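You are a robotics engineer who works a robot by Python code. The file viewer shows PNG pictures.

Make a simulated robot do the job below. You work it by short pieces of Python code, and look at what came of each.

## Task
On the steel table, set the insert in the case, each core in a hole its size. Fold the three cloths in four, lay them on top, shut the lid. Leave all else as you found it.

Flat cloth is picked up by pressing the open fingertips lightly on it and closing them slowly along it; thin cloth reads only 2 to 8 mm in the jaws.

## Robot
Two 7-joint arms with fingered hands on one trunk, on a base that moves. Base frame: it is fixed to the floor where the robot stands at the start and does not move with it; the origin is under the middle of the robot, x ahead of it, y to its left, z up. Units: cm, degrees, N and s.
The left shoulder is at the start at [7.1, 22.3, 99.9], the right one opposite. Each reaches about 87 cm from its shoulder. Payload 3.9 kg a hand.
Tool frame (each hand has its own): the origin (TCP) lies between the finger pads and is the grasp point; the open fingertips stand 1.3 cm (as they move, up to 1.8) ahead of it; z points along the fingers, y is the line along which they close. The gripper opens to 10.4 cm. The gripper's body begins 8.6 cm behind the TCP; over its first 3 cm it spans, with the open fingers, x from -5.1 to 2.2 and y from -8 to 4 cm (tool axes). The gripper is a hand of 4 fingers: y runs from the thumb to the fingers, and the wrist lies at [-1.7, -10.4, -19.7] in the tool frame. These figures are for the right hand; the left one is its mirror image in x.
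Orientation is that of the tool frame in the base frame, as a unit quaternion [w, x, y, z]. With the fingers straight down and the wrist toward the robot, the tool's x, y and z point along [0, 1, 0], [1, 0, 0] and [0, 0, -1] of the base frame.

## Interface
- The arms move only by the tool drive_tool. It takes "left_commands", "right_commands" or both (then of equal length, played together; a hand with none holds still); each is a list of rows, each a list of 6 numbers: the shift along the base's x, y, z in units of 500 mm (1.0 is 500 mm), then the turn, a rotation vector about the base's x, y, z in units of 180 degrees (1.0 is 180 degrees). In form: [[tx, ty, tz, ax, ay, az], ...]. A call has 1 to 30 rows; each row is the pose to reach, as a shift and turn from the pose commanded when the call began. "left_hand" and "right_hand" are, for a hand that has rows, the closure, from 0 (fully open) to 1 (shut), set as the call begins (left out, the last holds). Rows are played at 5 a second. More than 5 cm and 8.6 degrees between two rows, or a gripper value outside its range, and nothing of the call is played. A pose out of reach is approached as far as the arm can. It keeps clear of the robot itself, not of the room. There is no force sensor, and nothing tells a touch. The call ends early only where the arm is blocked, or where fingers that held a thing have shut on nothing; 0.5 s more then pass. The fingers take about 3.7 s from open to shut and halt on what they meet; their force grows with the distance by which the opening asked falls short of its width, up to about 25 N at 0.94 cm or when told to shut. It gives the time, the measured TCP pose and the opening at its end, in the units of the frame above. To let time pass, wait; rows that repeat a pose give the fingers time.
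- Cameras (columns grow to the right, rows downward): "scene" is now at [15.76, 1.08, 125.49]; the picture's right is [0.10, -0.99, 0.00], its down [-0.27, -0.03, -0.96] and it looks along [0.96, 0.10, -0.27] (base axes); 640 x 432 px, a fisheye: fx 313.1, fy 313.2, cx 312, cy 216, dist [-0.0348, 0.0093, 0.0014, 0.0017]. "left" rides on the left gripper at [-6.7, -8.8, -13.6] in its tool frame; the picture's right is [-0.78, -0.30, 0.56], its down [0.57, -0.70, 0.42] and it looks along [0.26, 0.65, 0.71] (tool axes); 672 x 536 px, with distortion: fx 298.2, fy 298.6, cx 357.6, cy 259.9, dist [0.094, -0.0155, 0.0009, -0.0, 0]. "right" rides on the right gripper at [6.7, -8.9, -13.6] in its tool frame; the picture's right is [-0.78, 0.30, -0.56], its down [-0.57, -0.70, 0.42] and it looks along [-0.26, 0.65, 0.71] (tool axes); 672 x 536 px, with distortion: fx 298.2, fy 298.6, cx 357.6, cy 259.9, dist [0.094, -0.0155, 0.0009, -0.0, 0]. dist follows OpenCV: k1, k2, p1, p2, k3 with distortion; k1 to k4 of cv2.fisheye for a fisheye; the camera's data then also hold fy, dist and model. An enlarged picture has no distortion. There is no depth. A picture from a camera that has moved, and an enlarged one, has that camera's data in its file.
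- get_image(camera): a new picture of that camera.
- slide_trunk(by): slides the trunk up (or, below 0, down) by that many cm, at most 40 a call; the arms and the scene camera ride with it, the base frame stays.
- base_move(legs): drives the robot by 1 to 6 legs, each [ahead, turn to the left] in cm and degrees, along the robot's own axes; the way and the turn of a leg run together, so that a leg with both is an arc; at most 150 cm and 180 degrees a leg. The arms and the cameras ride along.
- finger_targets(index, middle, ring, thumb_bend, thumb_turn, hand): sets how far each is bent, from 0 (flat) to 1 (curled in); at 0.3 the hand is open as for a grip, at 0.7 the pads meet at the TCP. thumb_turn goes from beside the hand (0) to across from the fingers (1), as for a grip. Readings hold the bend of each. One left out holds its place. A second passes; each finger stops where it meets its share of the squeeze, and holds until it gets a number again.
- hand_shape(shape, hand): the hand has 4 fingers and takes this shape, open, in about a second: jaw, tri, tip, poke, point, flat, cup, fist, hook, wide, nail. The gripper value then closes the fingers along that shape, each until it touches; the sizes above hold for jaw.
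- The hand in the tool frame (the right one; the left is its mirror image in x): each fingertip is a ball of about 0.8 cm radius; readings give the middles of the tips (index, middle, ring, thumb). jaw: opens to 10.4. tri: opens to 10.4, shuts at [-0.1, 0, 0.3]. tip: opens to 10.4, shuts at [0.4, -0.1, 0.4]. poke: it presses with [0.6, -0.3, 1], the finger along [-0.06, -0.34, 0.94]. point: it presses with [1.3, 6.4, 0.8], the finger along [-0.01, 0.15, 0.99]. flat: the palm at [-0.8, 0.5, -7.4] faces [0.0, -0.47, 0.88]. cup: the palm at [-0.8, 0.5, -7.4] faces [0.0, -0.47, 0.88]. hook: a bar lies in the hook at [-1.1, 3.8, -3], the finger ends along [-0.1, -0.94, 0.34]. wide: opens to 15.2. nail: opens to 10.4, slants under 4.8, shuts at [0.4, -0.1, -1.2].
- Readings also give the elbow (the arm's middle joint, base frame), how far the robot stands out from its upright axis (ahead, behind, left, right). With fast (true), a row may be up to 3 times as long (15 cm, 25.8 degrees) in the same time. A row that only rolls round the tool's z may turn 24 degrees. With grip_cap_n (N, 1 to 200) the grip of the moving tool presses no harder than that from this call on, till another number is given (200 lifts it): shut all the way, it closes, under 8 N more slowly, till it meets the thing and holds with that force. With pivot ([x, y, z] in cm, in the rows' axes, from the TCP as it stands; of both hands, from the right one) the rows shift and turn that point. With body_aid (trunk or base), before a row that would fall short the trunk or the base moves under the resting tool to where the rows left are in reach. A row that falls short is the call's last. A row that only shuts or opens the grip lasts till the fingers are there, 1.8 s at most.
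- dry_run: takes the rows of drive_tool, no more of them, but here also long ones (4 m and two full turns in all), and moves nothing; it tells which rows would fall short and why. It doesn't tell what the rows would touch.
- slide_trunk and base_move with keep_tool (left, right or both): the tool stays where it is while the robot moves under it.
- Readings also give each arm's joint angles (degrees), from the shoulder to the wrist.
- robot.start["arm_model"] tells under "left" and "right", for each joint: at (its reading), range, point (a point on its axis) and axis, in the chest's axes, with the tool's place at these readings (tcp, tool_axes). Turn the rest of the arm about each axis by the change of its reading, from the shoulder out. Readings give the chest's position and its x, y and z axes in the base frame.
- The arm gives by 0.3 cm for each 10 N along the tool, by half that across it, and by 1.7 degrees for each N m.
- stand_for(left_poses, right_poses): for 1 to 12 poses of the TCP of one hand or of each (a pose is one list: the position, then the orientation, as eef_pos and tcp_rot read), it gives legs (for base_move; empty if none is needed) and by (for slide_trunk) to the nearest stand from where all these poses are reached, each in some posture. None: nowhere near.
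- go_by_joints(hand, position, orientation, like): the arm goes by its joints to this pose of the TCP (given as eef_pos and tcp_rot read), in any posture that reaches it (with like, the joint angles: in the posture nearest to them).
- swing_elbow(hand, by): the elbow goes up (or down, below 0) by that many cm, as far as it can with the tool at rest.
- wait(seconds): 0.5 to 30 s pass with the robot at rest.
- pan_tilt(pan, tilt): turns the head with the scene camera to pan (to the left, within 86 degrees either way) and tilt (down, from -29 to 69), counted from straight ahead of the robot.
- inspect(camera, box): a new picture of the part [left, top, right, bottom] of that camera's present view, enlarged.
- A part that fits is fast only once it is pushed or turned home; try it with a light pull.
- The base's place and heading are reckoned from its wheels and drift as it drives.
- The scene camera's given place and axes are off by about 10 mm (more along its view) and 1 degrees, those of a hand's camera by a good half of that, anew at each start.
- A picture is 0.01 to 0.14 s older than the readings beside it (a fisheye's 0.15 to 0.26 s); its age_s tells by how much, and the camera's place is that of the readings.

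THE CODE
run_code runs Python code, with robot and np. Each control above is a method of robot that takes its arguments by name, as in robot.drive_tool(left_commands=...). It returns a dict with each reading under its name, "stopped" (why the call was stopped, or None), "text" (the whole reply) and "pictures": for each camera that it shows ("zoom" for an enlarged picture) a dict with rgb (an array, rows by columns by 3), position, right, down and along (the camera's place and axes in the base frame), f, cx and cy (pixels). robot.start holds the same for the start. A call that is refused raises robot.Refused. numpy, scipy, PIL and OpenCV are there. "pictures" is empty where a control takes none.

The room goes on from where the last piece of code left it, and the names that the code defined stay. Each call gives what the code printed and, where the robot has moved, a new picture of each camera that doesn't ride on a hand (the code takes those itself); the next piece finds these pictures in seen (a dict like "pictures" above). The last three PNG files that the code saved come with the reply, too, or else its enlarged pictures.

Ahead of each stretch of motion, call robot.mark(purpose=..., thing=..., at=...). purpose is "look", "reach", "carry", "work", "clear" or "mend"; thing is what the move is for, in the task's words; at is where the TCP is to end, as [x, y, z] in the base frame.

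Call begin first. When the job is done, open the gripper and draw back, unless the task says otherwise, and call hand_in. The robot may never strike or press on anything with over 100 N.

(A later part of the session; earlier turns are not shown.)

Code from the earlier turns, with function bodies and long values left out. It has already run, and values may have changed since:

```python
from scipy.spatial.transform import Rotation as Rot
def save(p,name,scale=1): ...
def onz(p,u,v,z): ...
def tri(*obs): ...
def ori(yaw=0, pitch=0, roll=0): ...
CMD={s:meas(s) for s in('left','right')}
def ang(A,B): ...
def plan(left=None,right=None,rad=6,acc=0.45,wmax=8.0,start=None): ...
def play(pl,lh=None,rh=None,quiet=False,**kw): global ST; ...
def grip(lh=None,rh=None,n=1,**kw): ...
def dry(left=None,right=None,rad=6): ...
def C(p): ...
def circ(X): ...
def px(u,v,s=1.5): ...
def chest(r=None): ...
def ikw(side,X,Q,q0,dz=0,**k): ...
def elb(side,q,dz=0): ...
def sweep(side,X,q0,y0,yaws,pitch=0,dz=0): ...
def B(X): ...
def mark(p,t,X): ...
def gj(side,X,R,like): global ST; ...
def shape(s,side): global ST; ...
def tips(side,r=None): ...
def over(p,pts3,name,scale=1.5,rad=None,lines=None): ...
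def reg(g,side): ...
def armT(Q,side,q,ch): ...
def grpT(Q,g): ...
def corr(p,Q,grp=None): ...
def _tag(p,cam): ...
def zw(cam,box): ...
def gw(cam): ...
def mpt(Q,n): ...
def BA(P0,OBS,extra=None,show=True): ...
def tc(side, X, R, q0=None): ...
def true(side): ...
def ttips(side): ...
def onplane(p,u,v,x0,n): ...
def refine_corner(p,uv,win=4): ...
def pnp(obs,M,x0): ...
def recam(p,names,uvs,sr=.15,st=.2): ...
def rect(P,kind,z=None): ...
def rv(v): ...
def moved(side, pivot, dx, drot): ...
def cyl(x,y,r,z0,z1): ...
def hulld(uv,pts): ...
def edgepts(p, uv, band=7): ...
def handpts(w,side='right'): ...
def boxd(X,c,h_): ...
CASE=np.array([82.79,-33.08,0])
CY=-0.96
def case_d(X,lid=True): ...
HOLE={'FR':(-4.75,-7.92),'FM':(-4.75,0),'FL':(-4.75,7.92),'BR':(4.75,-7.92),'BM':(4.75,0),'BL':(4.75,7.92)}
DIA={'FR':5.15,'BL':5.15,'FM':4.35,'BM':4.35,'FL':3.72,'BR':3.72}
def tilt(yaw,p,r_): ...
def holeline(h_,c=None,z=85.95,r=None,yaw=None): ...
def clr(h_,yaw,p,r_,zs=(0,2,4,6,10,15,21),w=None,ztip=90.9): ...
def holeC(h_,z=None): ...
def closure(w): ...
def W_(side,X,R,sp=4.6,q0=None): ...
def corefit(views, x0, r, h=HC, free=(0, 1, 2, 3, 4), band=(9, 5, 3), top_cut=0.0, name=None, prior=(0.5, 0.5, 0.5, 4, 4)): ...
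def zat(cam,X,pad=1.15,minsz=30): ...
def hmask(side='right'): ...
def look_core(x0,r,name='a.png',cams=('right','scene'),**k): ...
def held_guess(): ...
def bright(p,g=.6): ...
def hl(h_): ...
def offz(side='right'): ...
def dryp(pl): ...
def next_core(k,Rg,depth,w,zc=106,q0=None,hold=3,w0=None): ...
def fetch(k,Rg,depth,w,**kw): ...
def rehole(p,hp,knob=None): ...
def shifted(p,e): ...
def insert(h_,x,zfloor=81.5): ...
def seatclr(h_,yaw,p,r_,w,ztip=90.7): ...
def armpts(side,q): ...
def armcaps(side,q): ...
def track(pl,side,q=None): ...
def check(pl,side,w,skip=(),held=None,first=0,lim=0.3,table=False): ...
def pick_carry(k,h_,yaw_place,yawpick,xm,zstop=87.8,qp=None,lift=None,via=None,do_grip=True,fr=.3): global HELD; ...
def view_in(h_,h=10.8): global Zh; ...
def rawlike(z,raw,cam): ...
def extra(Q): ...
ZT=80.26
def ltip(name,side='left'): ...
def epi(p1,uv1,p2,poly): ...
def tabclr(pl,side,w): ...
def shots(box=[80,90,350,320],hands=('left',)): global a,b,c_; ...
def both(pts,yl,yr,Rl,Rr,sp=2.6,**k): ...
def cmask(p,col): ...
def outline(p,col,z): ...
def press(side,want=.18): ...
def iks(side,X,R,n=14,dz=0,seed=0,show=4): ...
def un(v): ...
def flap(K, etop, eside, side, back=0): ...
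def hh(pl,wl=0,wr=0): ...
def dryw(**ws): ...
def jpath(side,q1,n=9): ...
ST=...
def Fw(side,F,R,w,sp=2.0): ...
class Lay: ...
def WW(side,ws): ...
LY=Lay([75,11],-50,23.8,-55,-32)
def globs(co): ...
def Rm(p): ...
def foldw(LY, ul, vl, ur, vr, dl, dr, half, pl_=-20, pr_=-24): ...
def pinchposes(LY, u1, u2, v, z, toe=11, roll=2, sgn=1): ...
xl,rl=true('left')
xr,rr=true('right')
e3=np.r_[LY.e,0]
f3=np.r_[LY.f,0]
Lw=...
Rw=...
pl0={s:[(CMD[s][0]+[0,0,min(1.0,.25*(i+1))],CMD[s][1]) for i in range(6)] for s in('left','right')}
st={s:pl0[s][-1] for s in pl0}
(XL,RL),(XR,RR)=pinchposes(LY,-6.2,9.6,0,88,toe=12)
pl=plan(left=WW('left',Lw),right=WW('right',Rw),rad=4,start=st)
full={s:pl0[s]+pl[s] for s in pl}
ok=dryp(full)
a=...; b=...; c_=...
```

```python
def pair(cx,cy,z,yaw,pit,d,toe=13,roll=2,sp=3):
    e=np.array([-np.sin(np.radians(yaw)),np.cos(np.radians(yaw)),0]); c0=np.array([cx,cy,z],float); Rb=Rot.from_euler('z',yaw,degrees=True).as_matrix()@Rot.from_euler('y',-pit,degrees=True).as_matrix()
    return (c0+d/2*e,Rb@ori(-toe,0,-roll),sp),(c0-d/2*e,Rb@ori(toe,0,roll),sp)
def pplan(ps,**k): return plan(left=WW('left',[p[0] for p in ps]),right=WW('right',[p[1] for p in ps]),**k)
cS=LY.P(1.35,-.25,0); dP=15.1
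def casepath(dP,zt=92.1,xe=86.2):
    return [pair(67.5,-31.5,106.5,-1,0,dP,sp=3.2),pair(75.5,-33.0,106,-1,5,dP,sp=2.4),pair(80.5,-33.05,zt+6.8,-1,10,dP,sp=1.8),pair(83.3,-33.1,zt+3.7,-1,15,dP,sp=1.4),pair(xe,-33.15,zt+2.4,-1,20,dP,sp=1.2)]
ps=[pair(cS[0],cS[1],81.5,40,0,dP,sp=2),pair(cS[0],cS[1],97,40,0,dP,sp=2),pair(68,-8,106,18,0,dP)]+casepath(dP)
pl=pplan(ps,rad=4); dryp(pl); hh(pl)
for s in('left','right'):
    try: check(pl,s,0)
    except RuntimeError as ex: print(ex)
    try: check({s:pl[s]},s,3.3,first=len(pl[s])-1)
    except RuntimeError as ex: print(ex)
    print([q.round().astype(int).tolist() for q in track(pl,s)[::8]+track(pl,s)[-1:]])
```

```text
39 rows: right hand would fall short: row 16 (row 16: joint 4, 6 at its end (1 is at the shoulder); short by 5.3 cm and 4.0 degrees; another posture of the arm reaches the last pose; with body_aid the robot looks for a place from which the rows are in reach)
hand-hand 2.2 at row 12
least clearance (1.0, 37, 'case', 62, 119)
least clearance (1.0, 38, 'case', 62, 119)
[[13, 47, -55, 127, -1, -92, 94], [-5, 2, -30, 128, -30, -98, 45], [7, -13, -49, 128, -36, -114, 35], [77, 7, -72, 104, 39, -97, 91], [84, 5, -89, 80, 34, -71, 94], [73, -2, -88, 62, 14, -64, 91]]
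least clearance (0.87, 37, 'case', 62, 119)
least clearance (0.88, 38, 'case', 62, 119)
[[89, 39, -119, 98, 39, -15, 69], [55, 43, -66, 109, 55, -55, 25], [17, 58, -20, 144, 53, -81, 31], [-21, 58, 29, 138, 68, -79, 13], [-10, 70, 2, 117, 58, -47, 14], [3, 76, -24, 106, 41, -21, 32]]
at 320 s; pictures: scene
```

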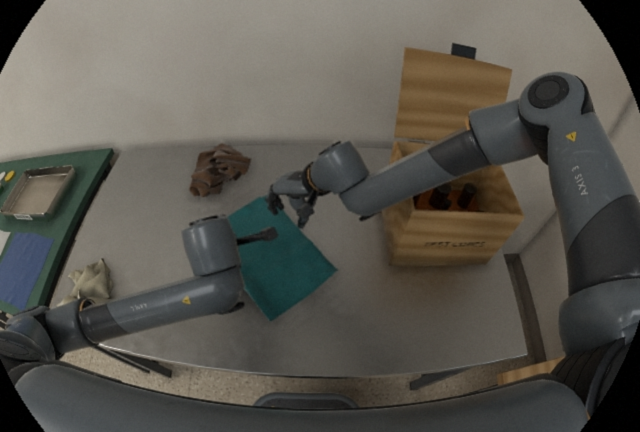

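```python
ps=[pair(cS[0],cS[1],97,40,0,dP,sp=2),pair(76,-8,113.5,18,0,dP),pair(71,-31,113.5,0,0,dP),pair(70.5,-33,108,-1,0,dP)]+casepath(dP)[1:]
pl=pplan(ps,rad=4); ok=dryp(pl); hh(pl)
def press2(want=.18,sides=('left','right')):
    for i in range(3):
        o={s:offz(s) for s in sides}
        if all(abs(v-want)<.1 for v in o.values()): break
        dz={s:(0 if abs(v-want)<.1 else (v-want) if v>.08 else -want) for s,v in o.items()}
        play({s:[(CMD[s][0]+[0,0,dz[s]],CMD[s][1])]*2 for s in sides},quiet=True)
    for s in sides: print(s,'press',round(offz(s),2),ttips(s)[[0,1,3],2],LY.uv(ttips(s)[[0,1,3]])[:,:2].round(1).tolist())
pl=pplan([pair(cS[0],cS[1],83,40,0,dP,sp=2.5),pair(cS[0],cS[1],81.4,40,0,dP,sp=.7)],rad=1)
if ok and dryp(pl) and hh(pl,5,5)>1.5:
    mark('reach','teal cloth: middle line',pl['right'][-1][0])
    if play(pl): press2()
    a=C(zw('scene',[170,160,370,340])); save(bright(a,.6),'a.png',1.5)
    b=C(gw('right')); save(bright(b,.7),'b.png',1.5)
    c_=C(gw('left')); save(bright(c_,.7),'c.png',1.5)
```

```text
36 rows: every row is in reach
hand-hand 2.3 at row 8
6 rows: every row is in reach
hand-hand 2.4 at row 5
rows 6 t 322.0 chest z 124.82
left at [70.88 15.74 81.43] off [0.01 0.   0.05] rot off [ 0.27 -0.06  0.19] w 5.14 q [ 15  48 -62 119  -3 -85 100] elb [ 41.  42. 105.]
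right at [79.92  3.82 81.01] off [-0.06  0.02  0.16] rot off [ 0.11 -0.18  0.48] w 5.01 q [  82   34 -121   89   24  -11   80] elb [ 63. -29. 123.]
left press 0.21 [81.12 80.96 81.04] [[-4.5, 2.8], [-6.6, 3.2], [-7.0, -3.6]]
right press 0.12 [81.19 81.16 81.2 ] [[7.0, 2.7], [9.1, 3.3], [9.5, -3.8]]
at 323 s; pictures: scene, a.png, b.png, c.png
```

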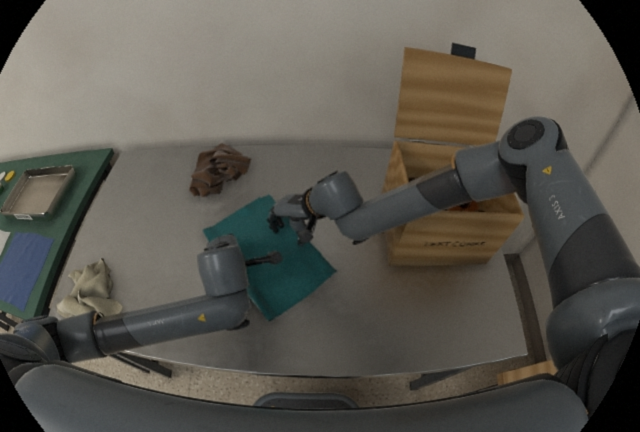

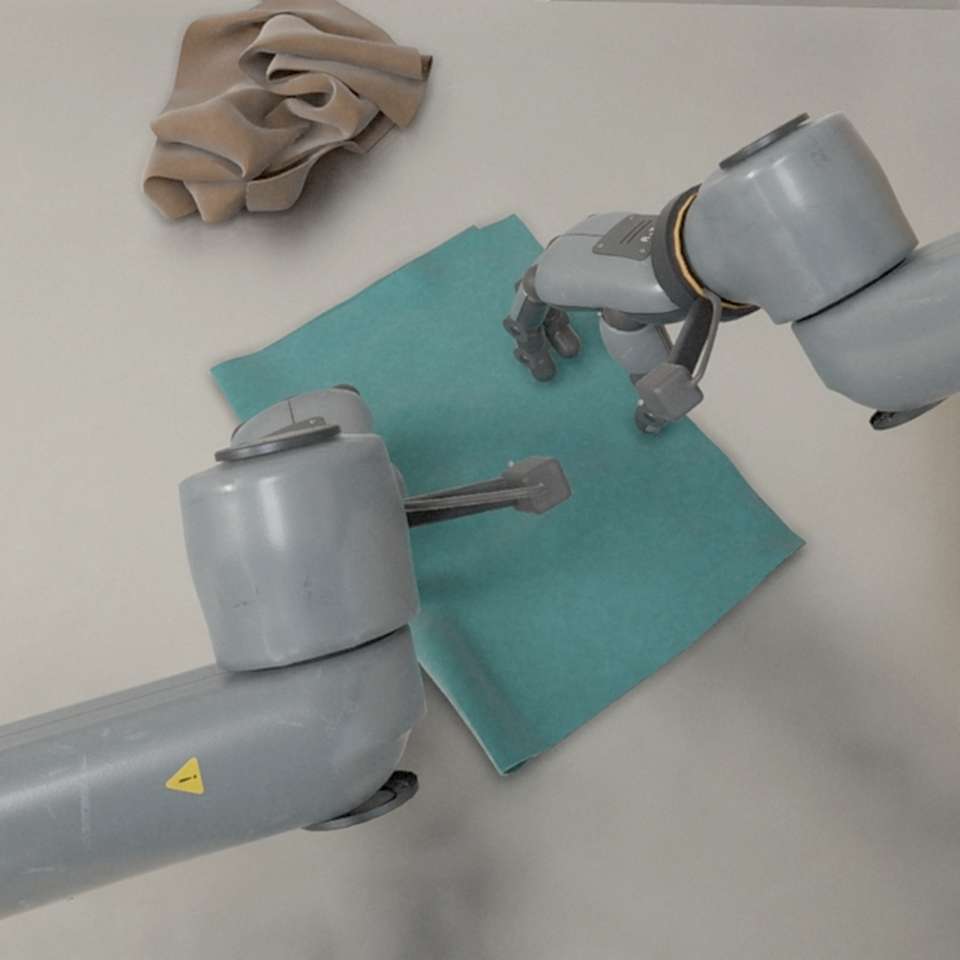

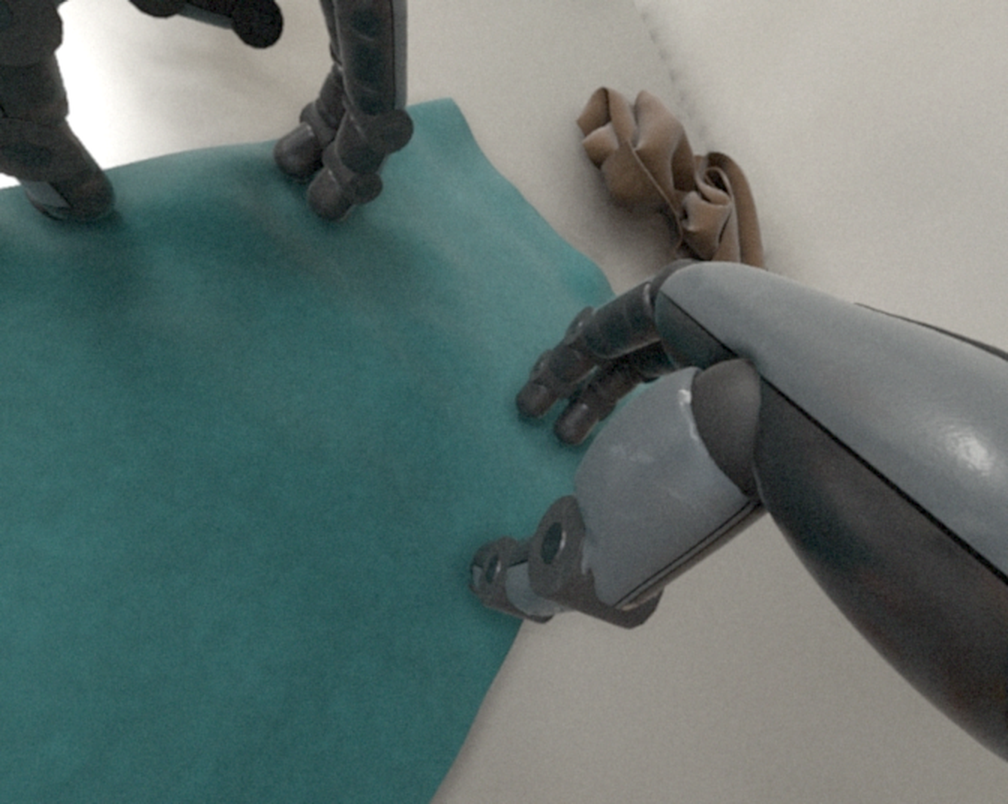

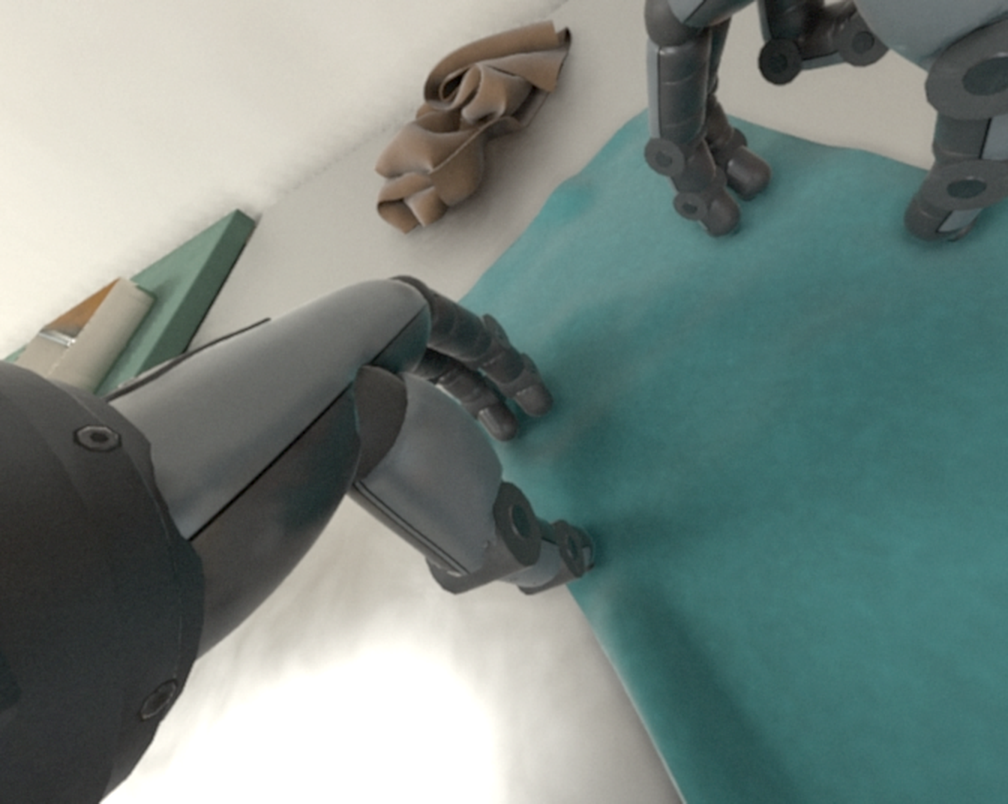

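```python
mark('work','teal cloth: pinch the middle line',CMD['right'][0])
grip(lh=1,rh=1,n=3)
print(ST['left_fingertips'],ST['right_fingertips'])
a=C(zw('scene',[170,160,370,340])); save(bright(a,.6),'a.png',1.5)
b=C(gw('right')); save(bright(b,.7),'b.png',1.5)
c_=C(gw('left')); save(bright(c_,.7),'c.png',1.5)
```

```text
rows 3 t 326.4 chest z 124.81
left at [70.93 15.62 81.55] off [ 0.05 -0.11  0.35] rot off [ 0.   -0.27  0.19] w 0.0 q [ 15  48 -62 120  -3 -85 100] elb [ 41.  42. 105.]
right at [79.81  3.87 81.11] off [-0.17  0.06  0.26] rot off [0.17 0.07 0.36] w 0.0 q [  83   34 -121   90   25  -11   80] elb [ 63. -29. 123.]
[[-0.72, 0.36, 0.58], [1.03, 0.51, 0.46], [2.96, -0.62, -6.38], [-0.02, -1.12, 0.38]] [[0.72, 0.44, 0.51], [-1.17, 0.41, 0.38], [-3.01, -0.74, -6.22], [-0.04, -1.13, 0.44]]
at 326 s; pictures: scene, a.png, b.png, c.png
```

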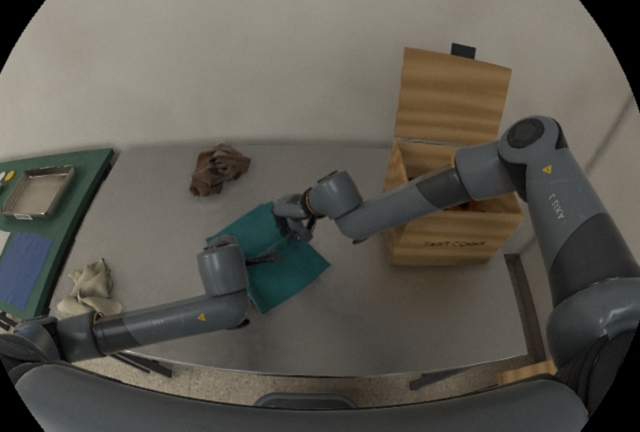

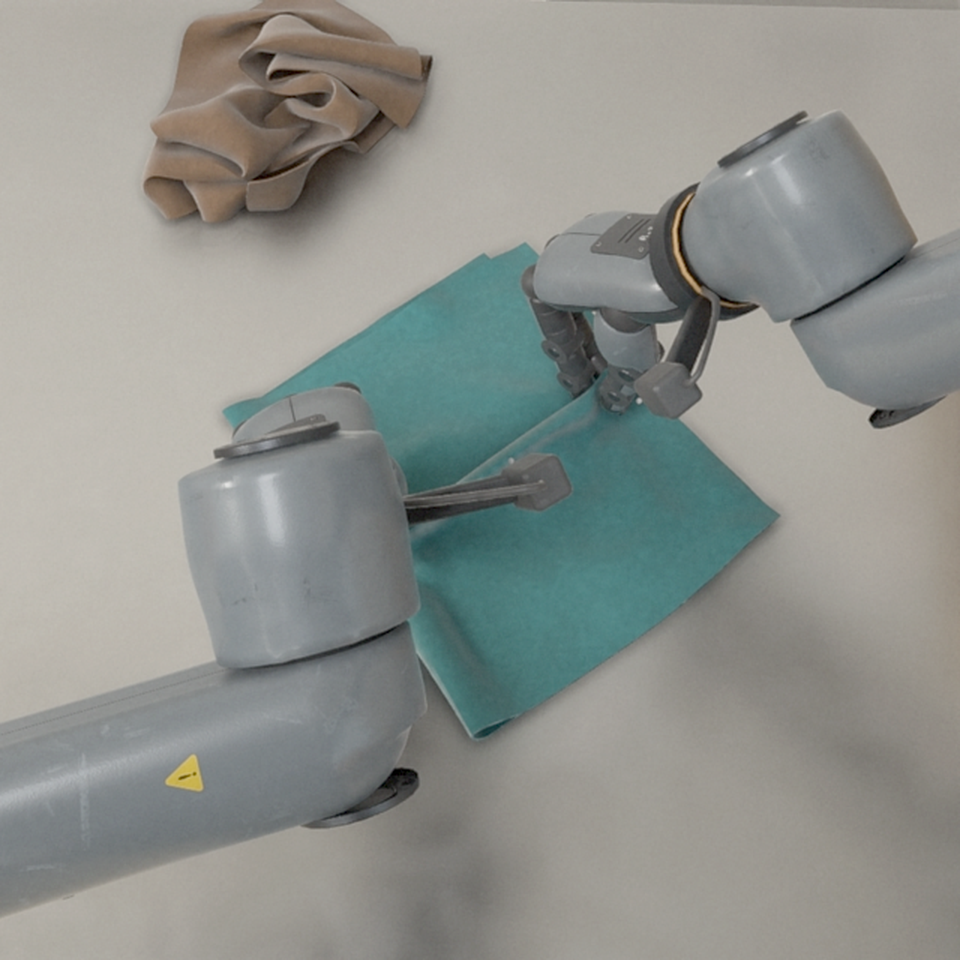

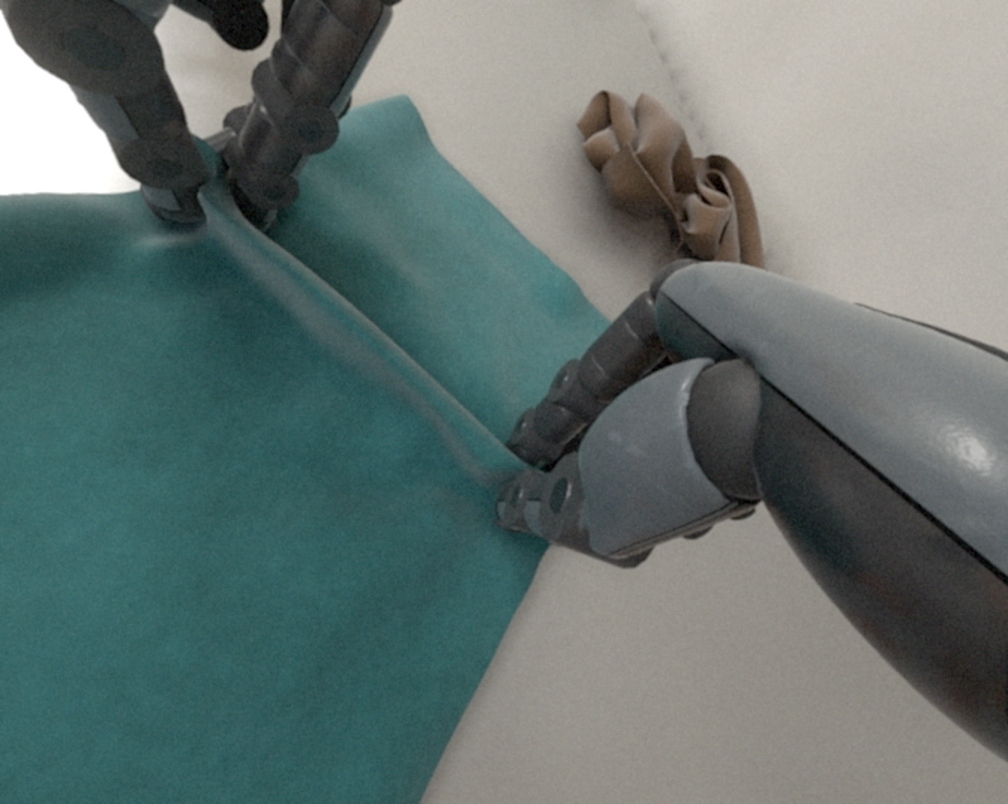

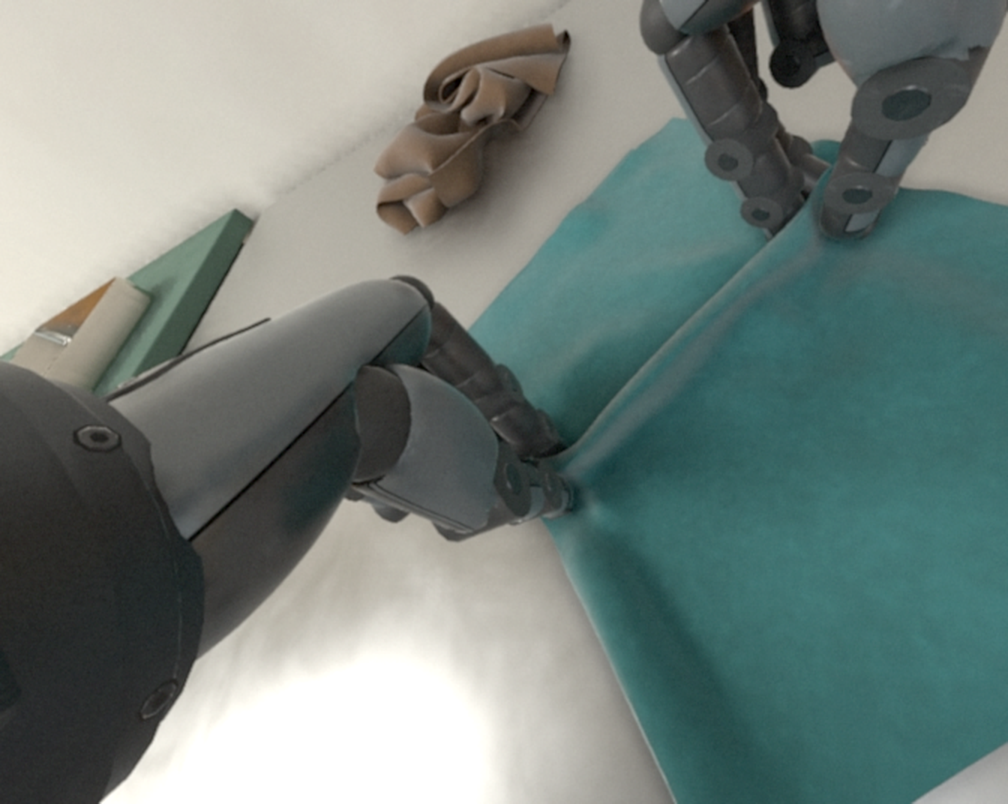

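```python
pl=pplan([pair(cS[0],cS[1],85,40,0,dP,sp=1.2),pair(cS[0],cS[1],98,40,0,dP,sp=2)],rad=1)
if dryp(pl):
    mark('work','teal cloth: second fold, lift by the middle line',pl['right'][-1][0])
    play(pl)
    a=C(zw('scene',[170,140,370,340])); save(bright(a,.6),'a.png',1.5)
    b=C(gw('right')); save(bright(b,.7),'b.png',1.5)
    c_=C(gw('left')); save(bright(c_,.7),'c.png',1.5)
```

```text
11 rows: every row is in reach
rows 11 t 329.1 chest z 124.86
left at [70.83 15.61 97.92] off [0.05 0.01 0.  ] rot off [ 0.2  -0.14 -0.15] w 0.0 q [  22   52  -48  140   14 -106   92] elb [ 45.  43. 108.]
right at [79.96  3.85 97.46] off [-0.06  0.01  0.05] rot off [ 0.05 -0.05  0.08] w 0.0 q [ 115   40 -133  108   43   -5   83] elb [ 60. -28. 140.]
at 330 s; pictures: scene, a.png, b.png, c.png
```

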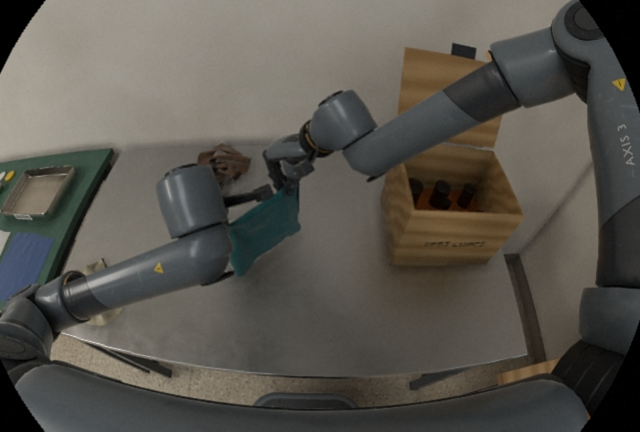

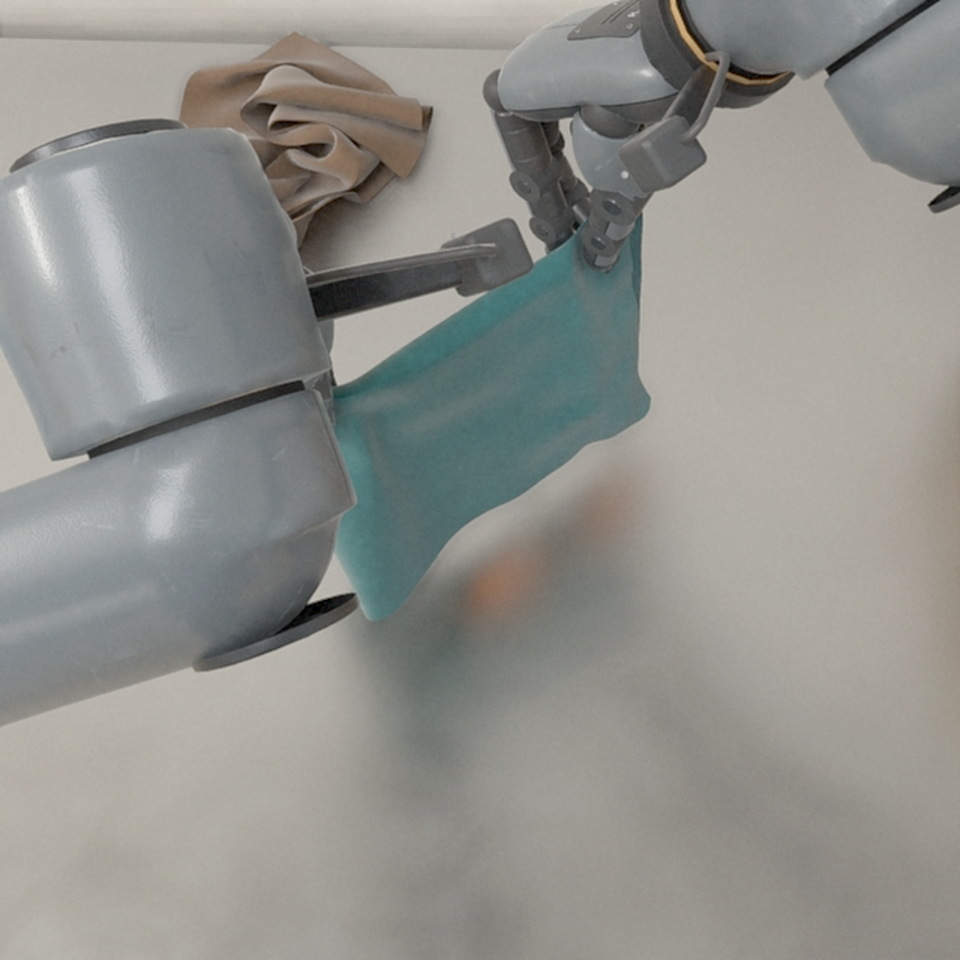

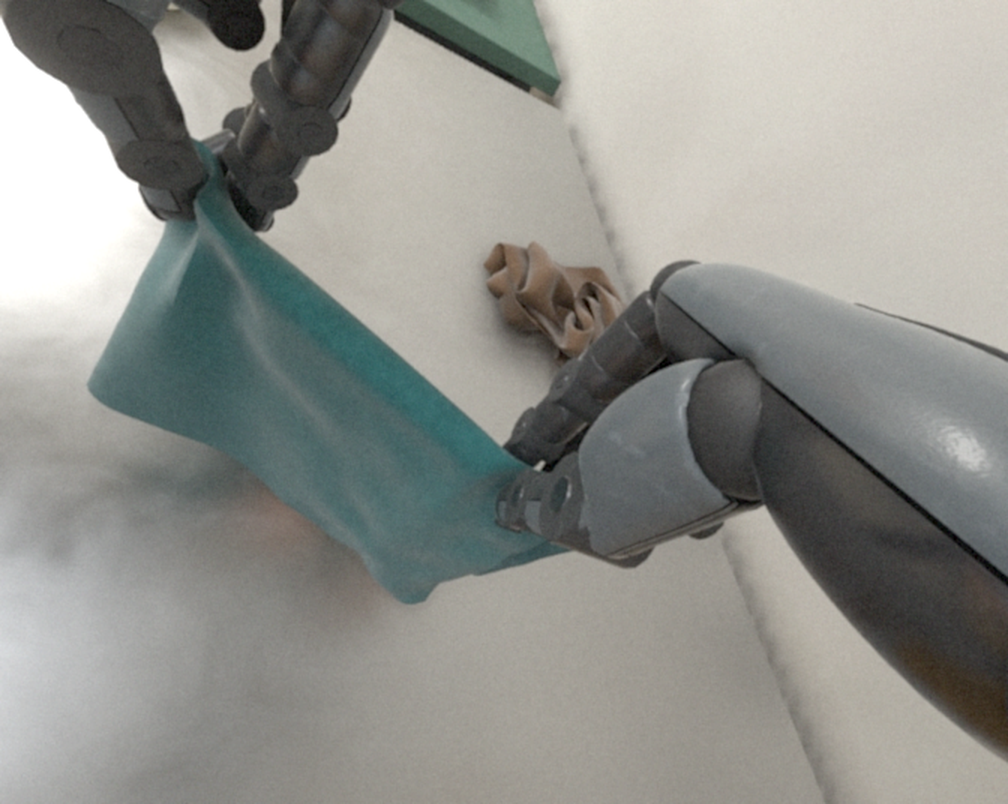

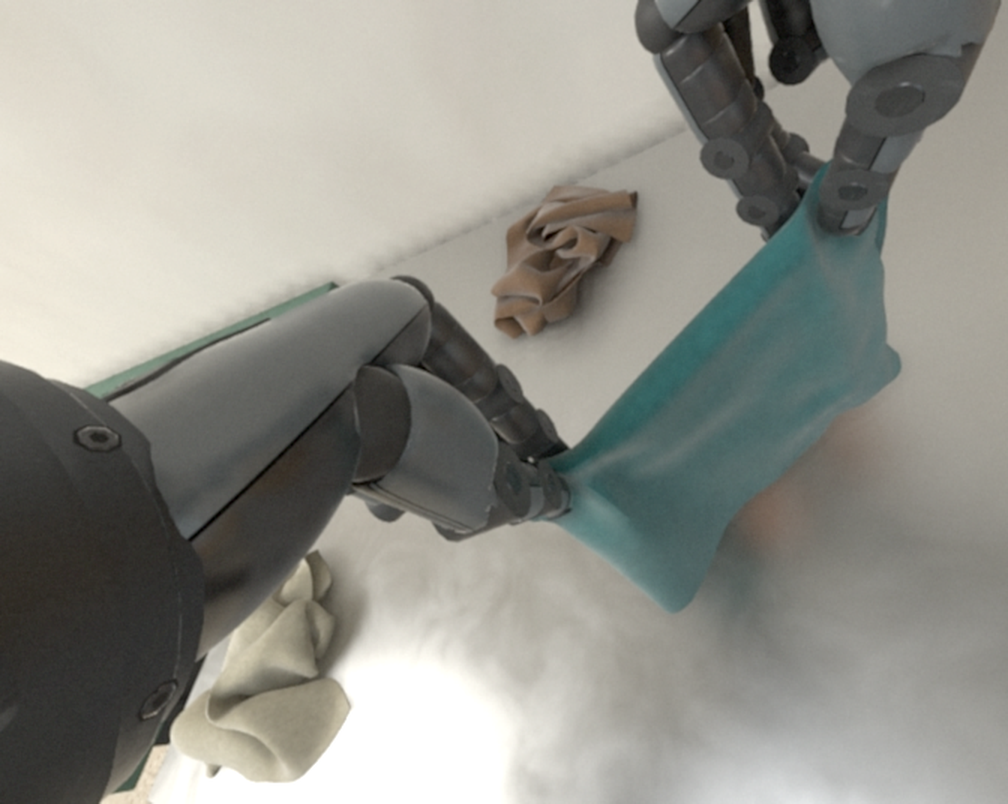

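```python
X,e=tri((a,*px(375,620)),(b,*px(90,392)),(c_,*px(678,611))); print(LY.uv(X).round(1),e)
X,e=tri((a,*px(648,410)),(b,*px(412,603)),(c_,*px(897,372))); print(LY.uv(X).round(1),e)
ps=[pair(77,0,110,26,0,dP,sp=3.2),pair(74.5,-17,115,8,0,dP,sp=3.2),pair(70.5,-31,114,0,0,dP,sp=3),pair(69.5,-33,108,-1,0,dP,sp=2)]
pl=pplan(ps,rad=6); 
full=pplan(ps+casepath(dP)[1:],rad=5); ok=dryp(full)
check(pl,'left',0,lim=2); check(pl,'right',0,lim=2)
if ok and hh(pl)>1.5:
    mark('carry','teal cloth to the case',ps[-1][1][0])
    play(pl)
    a=C(zw('scene',[340,60,570,290])); save(bright(a,.6),'a.png',1.5)
    b=C(gw('right')); save(bright(b,.7),'b.png',1.5)
    c_=C(gw('left')); save(bright(c_,.7),'c.png',1.5)
```

```text
[[-7.6 -4.4 85.2]] [0.13, 0.3, 0.2]
[[10.7 -1.9 83.3]] [0.3, 0.06, 0.32]
33 rows: every row is in reach
least clearance (6.49, 19, 'case', 21, 119)
least clearance (6.44, 19, 'case', 21, 119)
hand-hand 2.4 at row 1
rows 20 t 335.7 chest z 124.71
left at [ 69.61 -25.6  108.1 ] off [-0.07 -0.17  0.01] rot off [-0.11 -0.06  0.1 ] w 0.0 q [ 90   8 -76  99  50 -89  96] elb [ 63.  14. 125.]
right at [ 68.65 -40.45 107.37] off [-0.19 -0.03 -0.06] rot off [0.07 0.29 0.19] w 0.0 q [ 112  136 -120  138   88  -49   11] elb [ 24. -49. 130.]
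at 337 s; pictures: scene, a.png, b.png, c.png
```

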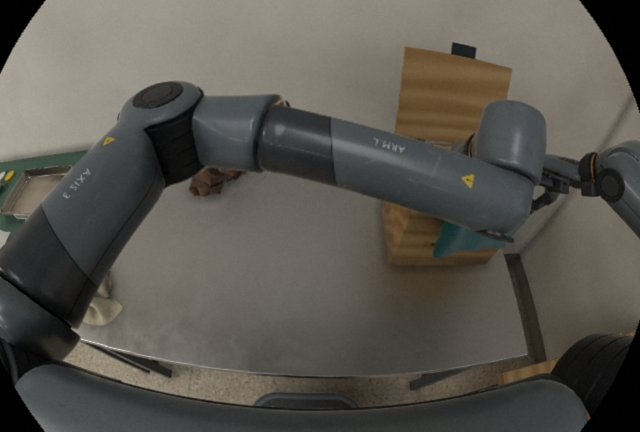

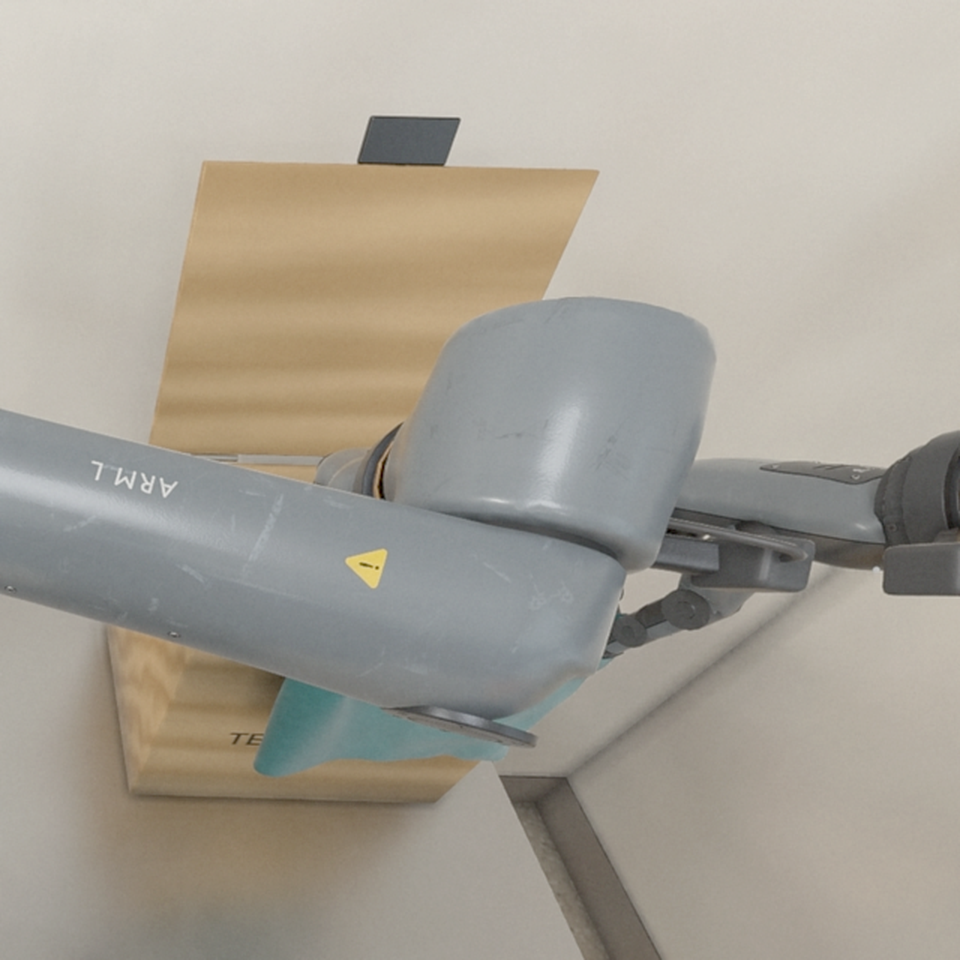

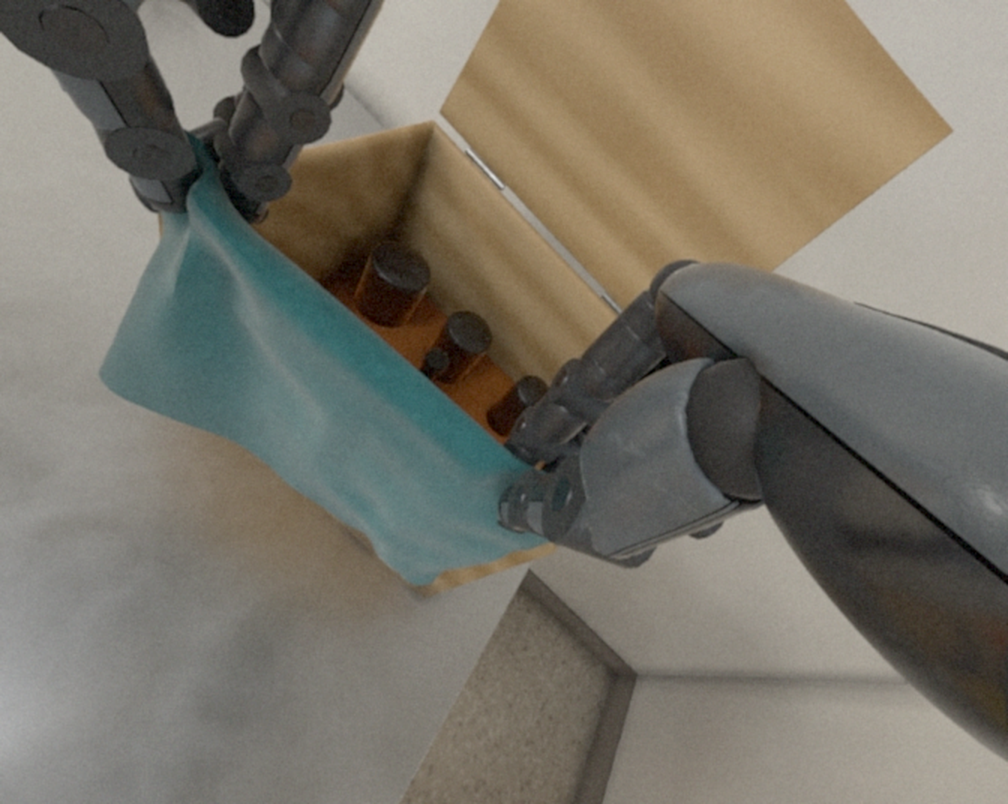

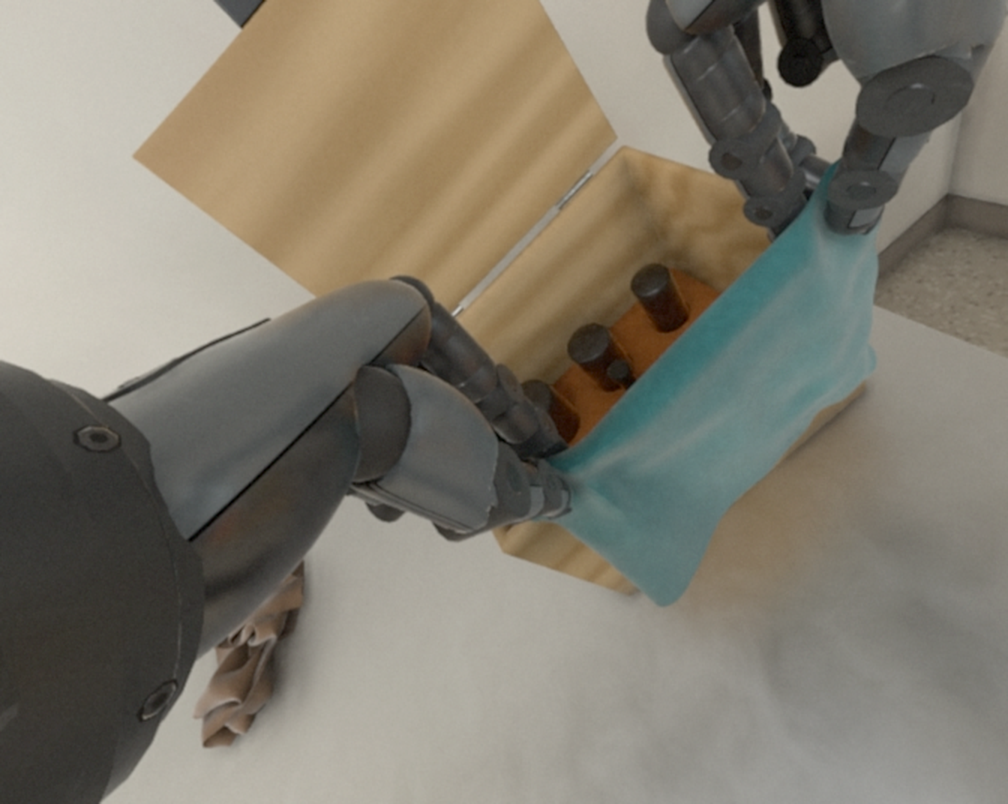

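```python
def casepath(dP,zt=92.1,xe=87.2,pe=21):
    return [pair(76,-33.0,106,-1,5,dP,sp=2.4),pair(81.3,-33.05,zt+7,-1,11,dP,sp=1.8),pair(xe-3,-33.1,zt+3.9,-1,pe-5,dP,sp=1.3),pair(xe,-33.15,zt+2.5,-1,pe,dP,sp=1.1)]
ps=casepath(14.9); pl=pplan(ps,rad=3); ok=dryp(pl)
for s in('left','right'): check(pl,s,0,lim=.5); check({s:pl[s]},s,3,first=len(pl[s])-1,lim=.3)
if ok and hh(pl)>1.5:
    mark('carry','teal cloth into the case',ps[-1][1][0])
    play(pl)
    b=C(gw('right')); save(bright(b,.6),'b.png',1.5)
    c_=C(gw('left')); save(bright(c_,.6),'c.png',1.5)
```

```text
15 rows: every row is in reach
least clearance (1.1, 14, 'case', 62, 119)
least clearance (0.79, 14, 'case', 27, 119)
least clearance (1.05, 14, 'case', 62, 119)
least clearance (0.76, 14, 'case', 27, 119)
hand-hand 2.3 at row 4
rows 15 t 340.0 chest z 124.78
left at [ 87.49 -25.69  94.81] off [ 0.01 -0.09  0.14] rot off [ 0.13 -0.03 -0.08] w 0.0 q [ 82  -2 -98  62  23 -60  99] elb [ 61.  11. 119.]
right at [ 86.63 -40.64  94.12] off [-0.09 -0.05  0.11] rot off [-0.04 -0.02  0.14] w 0.0 q [ 23  88 -56  96 -12  -4  97] elb [ 40. -51. 123.]
at 340 s; pictures: scene, b.png, c.png
```

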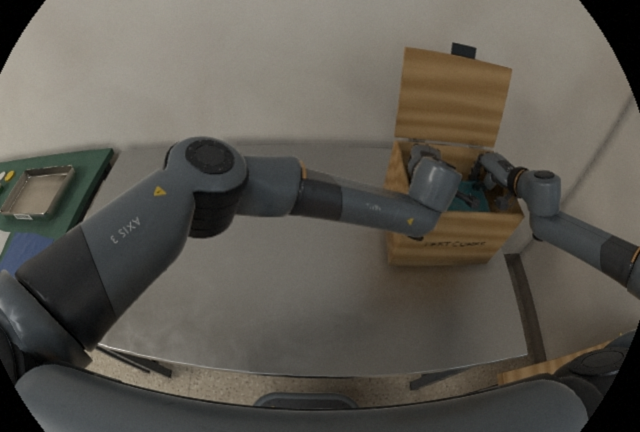

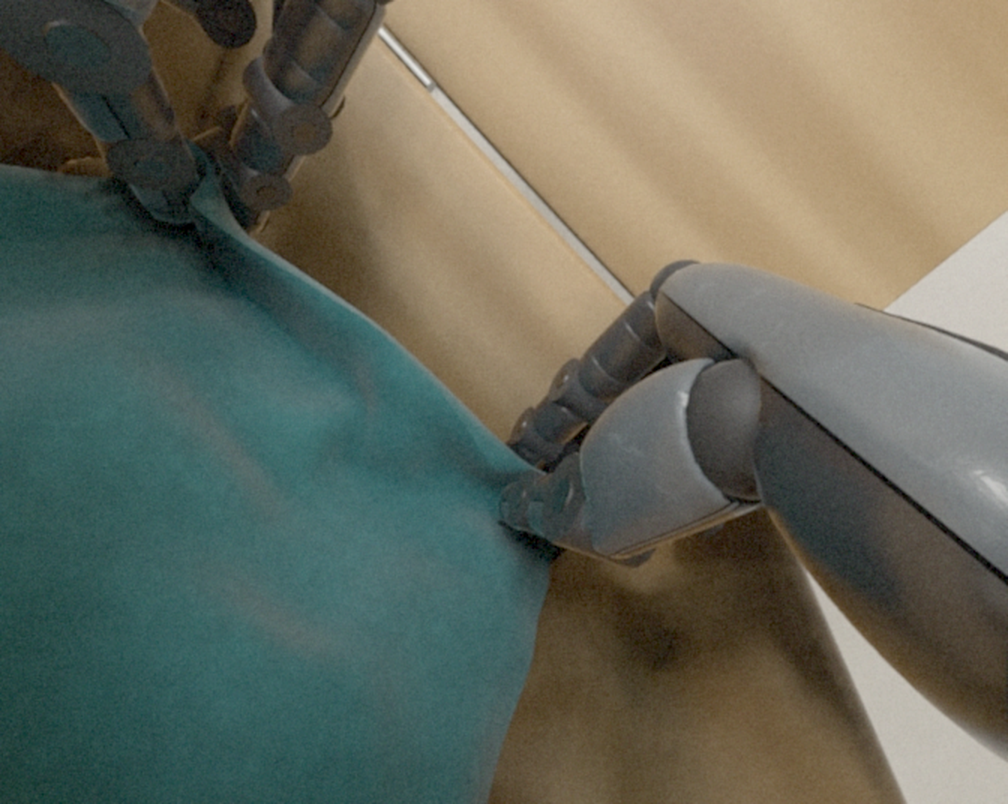

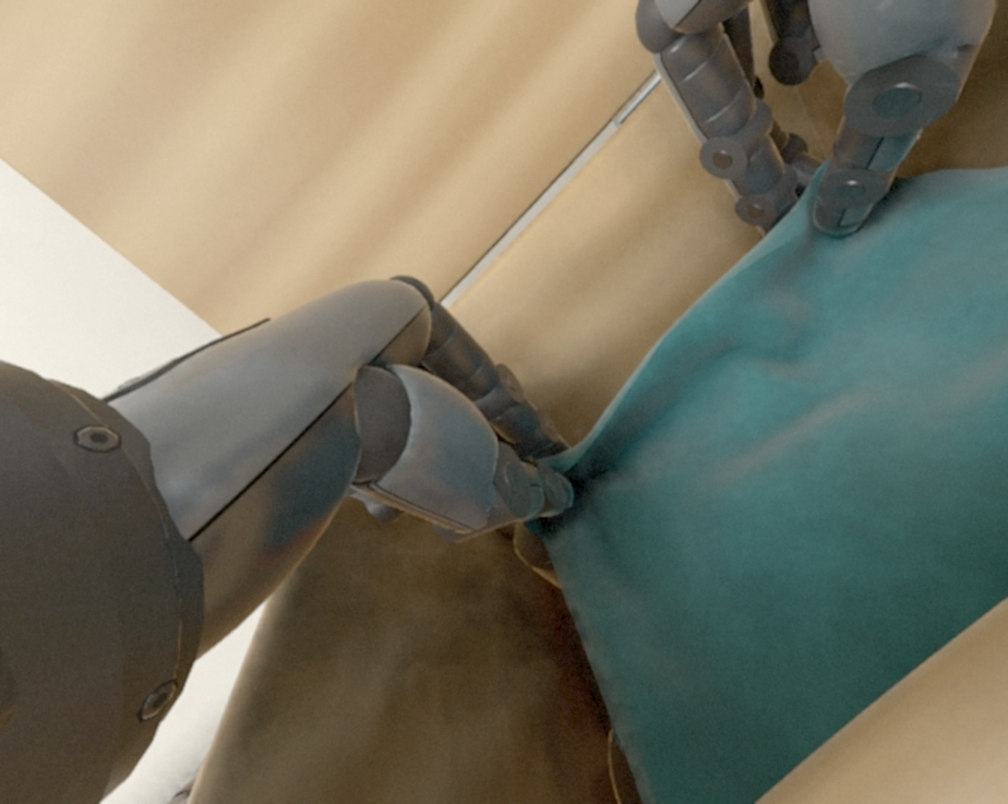

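```python
pl0={s:[(CMD[s][0]+[0,0,min(1.0,.25*(i+1))],CMD[s][1]) for i in range(6)] for s in('left','right')}
st={s:pl0[s][-1] for s in pl0}
ps=[pair(87.4,-33.1,99.5,-1,21,14.9,sp=1.5),pair(84,-33,110,-1,8,18,sp=3)]
pl=pplan(ps,rad=3,start=st); full={s:pl0[s]+pl[s] for s in pl}; ok=dryp(full)
for s in('left','right'): check(full,s,3,lim=.3)
if ok and hh(full,3,3)>1.5:
    mark('clear','teal cloth',ps[-1][1][0])
    play(full,lh=closure(3),rh=closure(3))
    b=C(gw('right')); save(bright(b,.6),'b.png',1.5)
    c_=C(gw('left')); save(bright(c_,.6),'c.png',1.5)
```

```text
14 rows: every row is in reach
least clearance (0.69, 7, 'case', 27, 119)
least clearance (0.69, 7, 'case', 27, 119)
hand-hand 2.4 at row 0
rows 14 t 343.9 chest z 124.94
left at [ 84.3  -23.98 110.11] off [ 0.06 -0.04  0.04] rot off [ 0.01  0.14 -0.08] w 3.1 q [ 93  10 -78  80  47 -74  82] elb [ 63.  15. 127.]
right at [ 83.34 -41.97 109.33] off [-0.07 -0.02  0.06] rot off [ 0.05 -0.   -0.01] w 3.12 q [ 123  107 -135  114   92  -30   15] elb [ 37. -49. 136.]
at 344 s; pictures: scene, b.png, c.png
```

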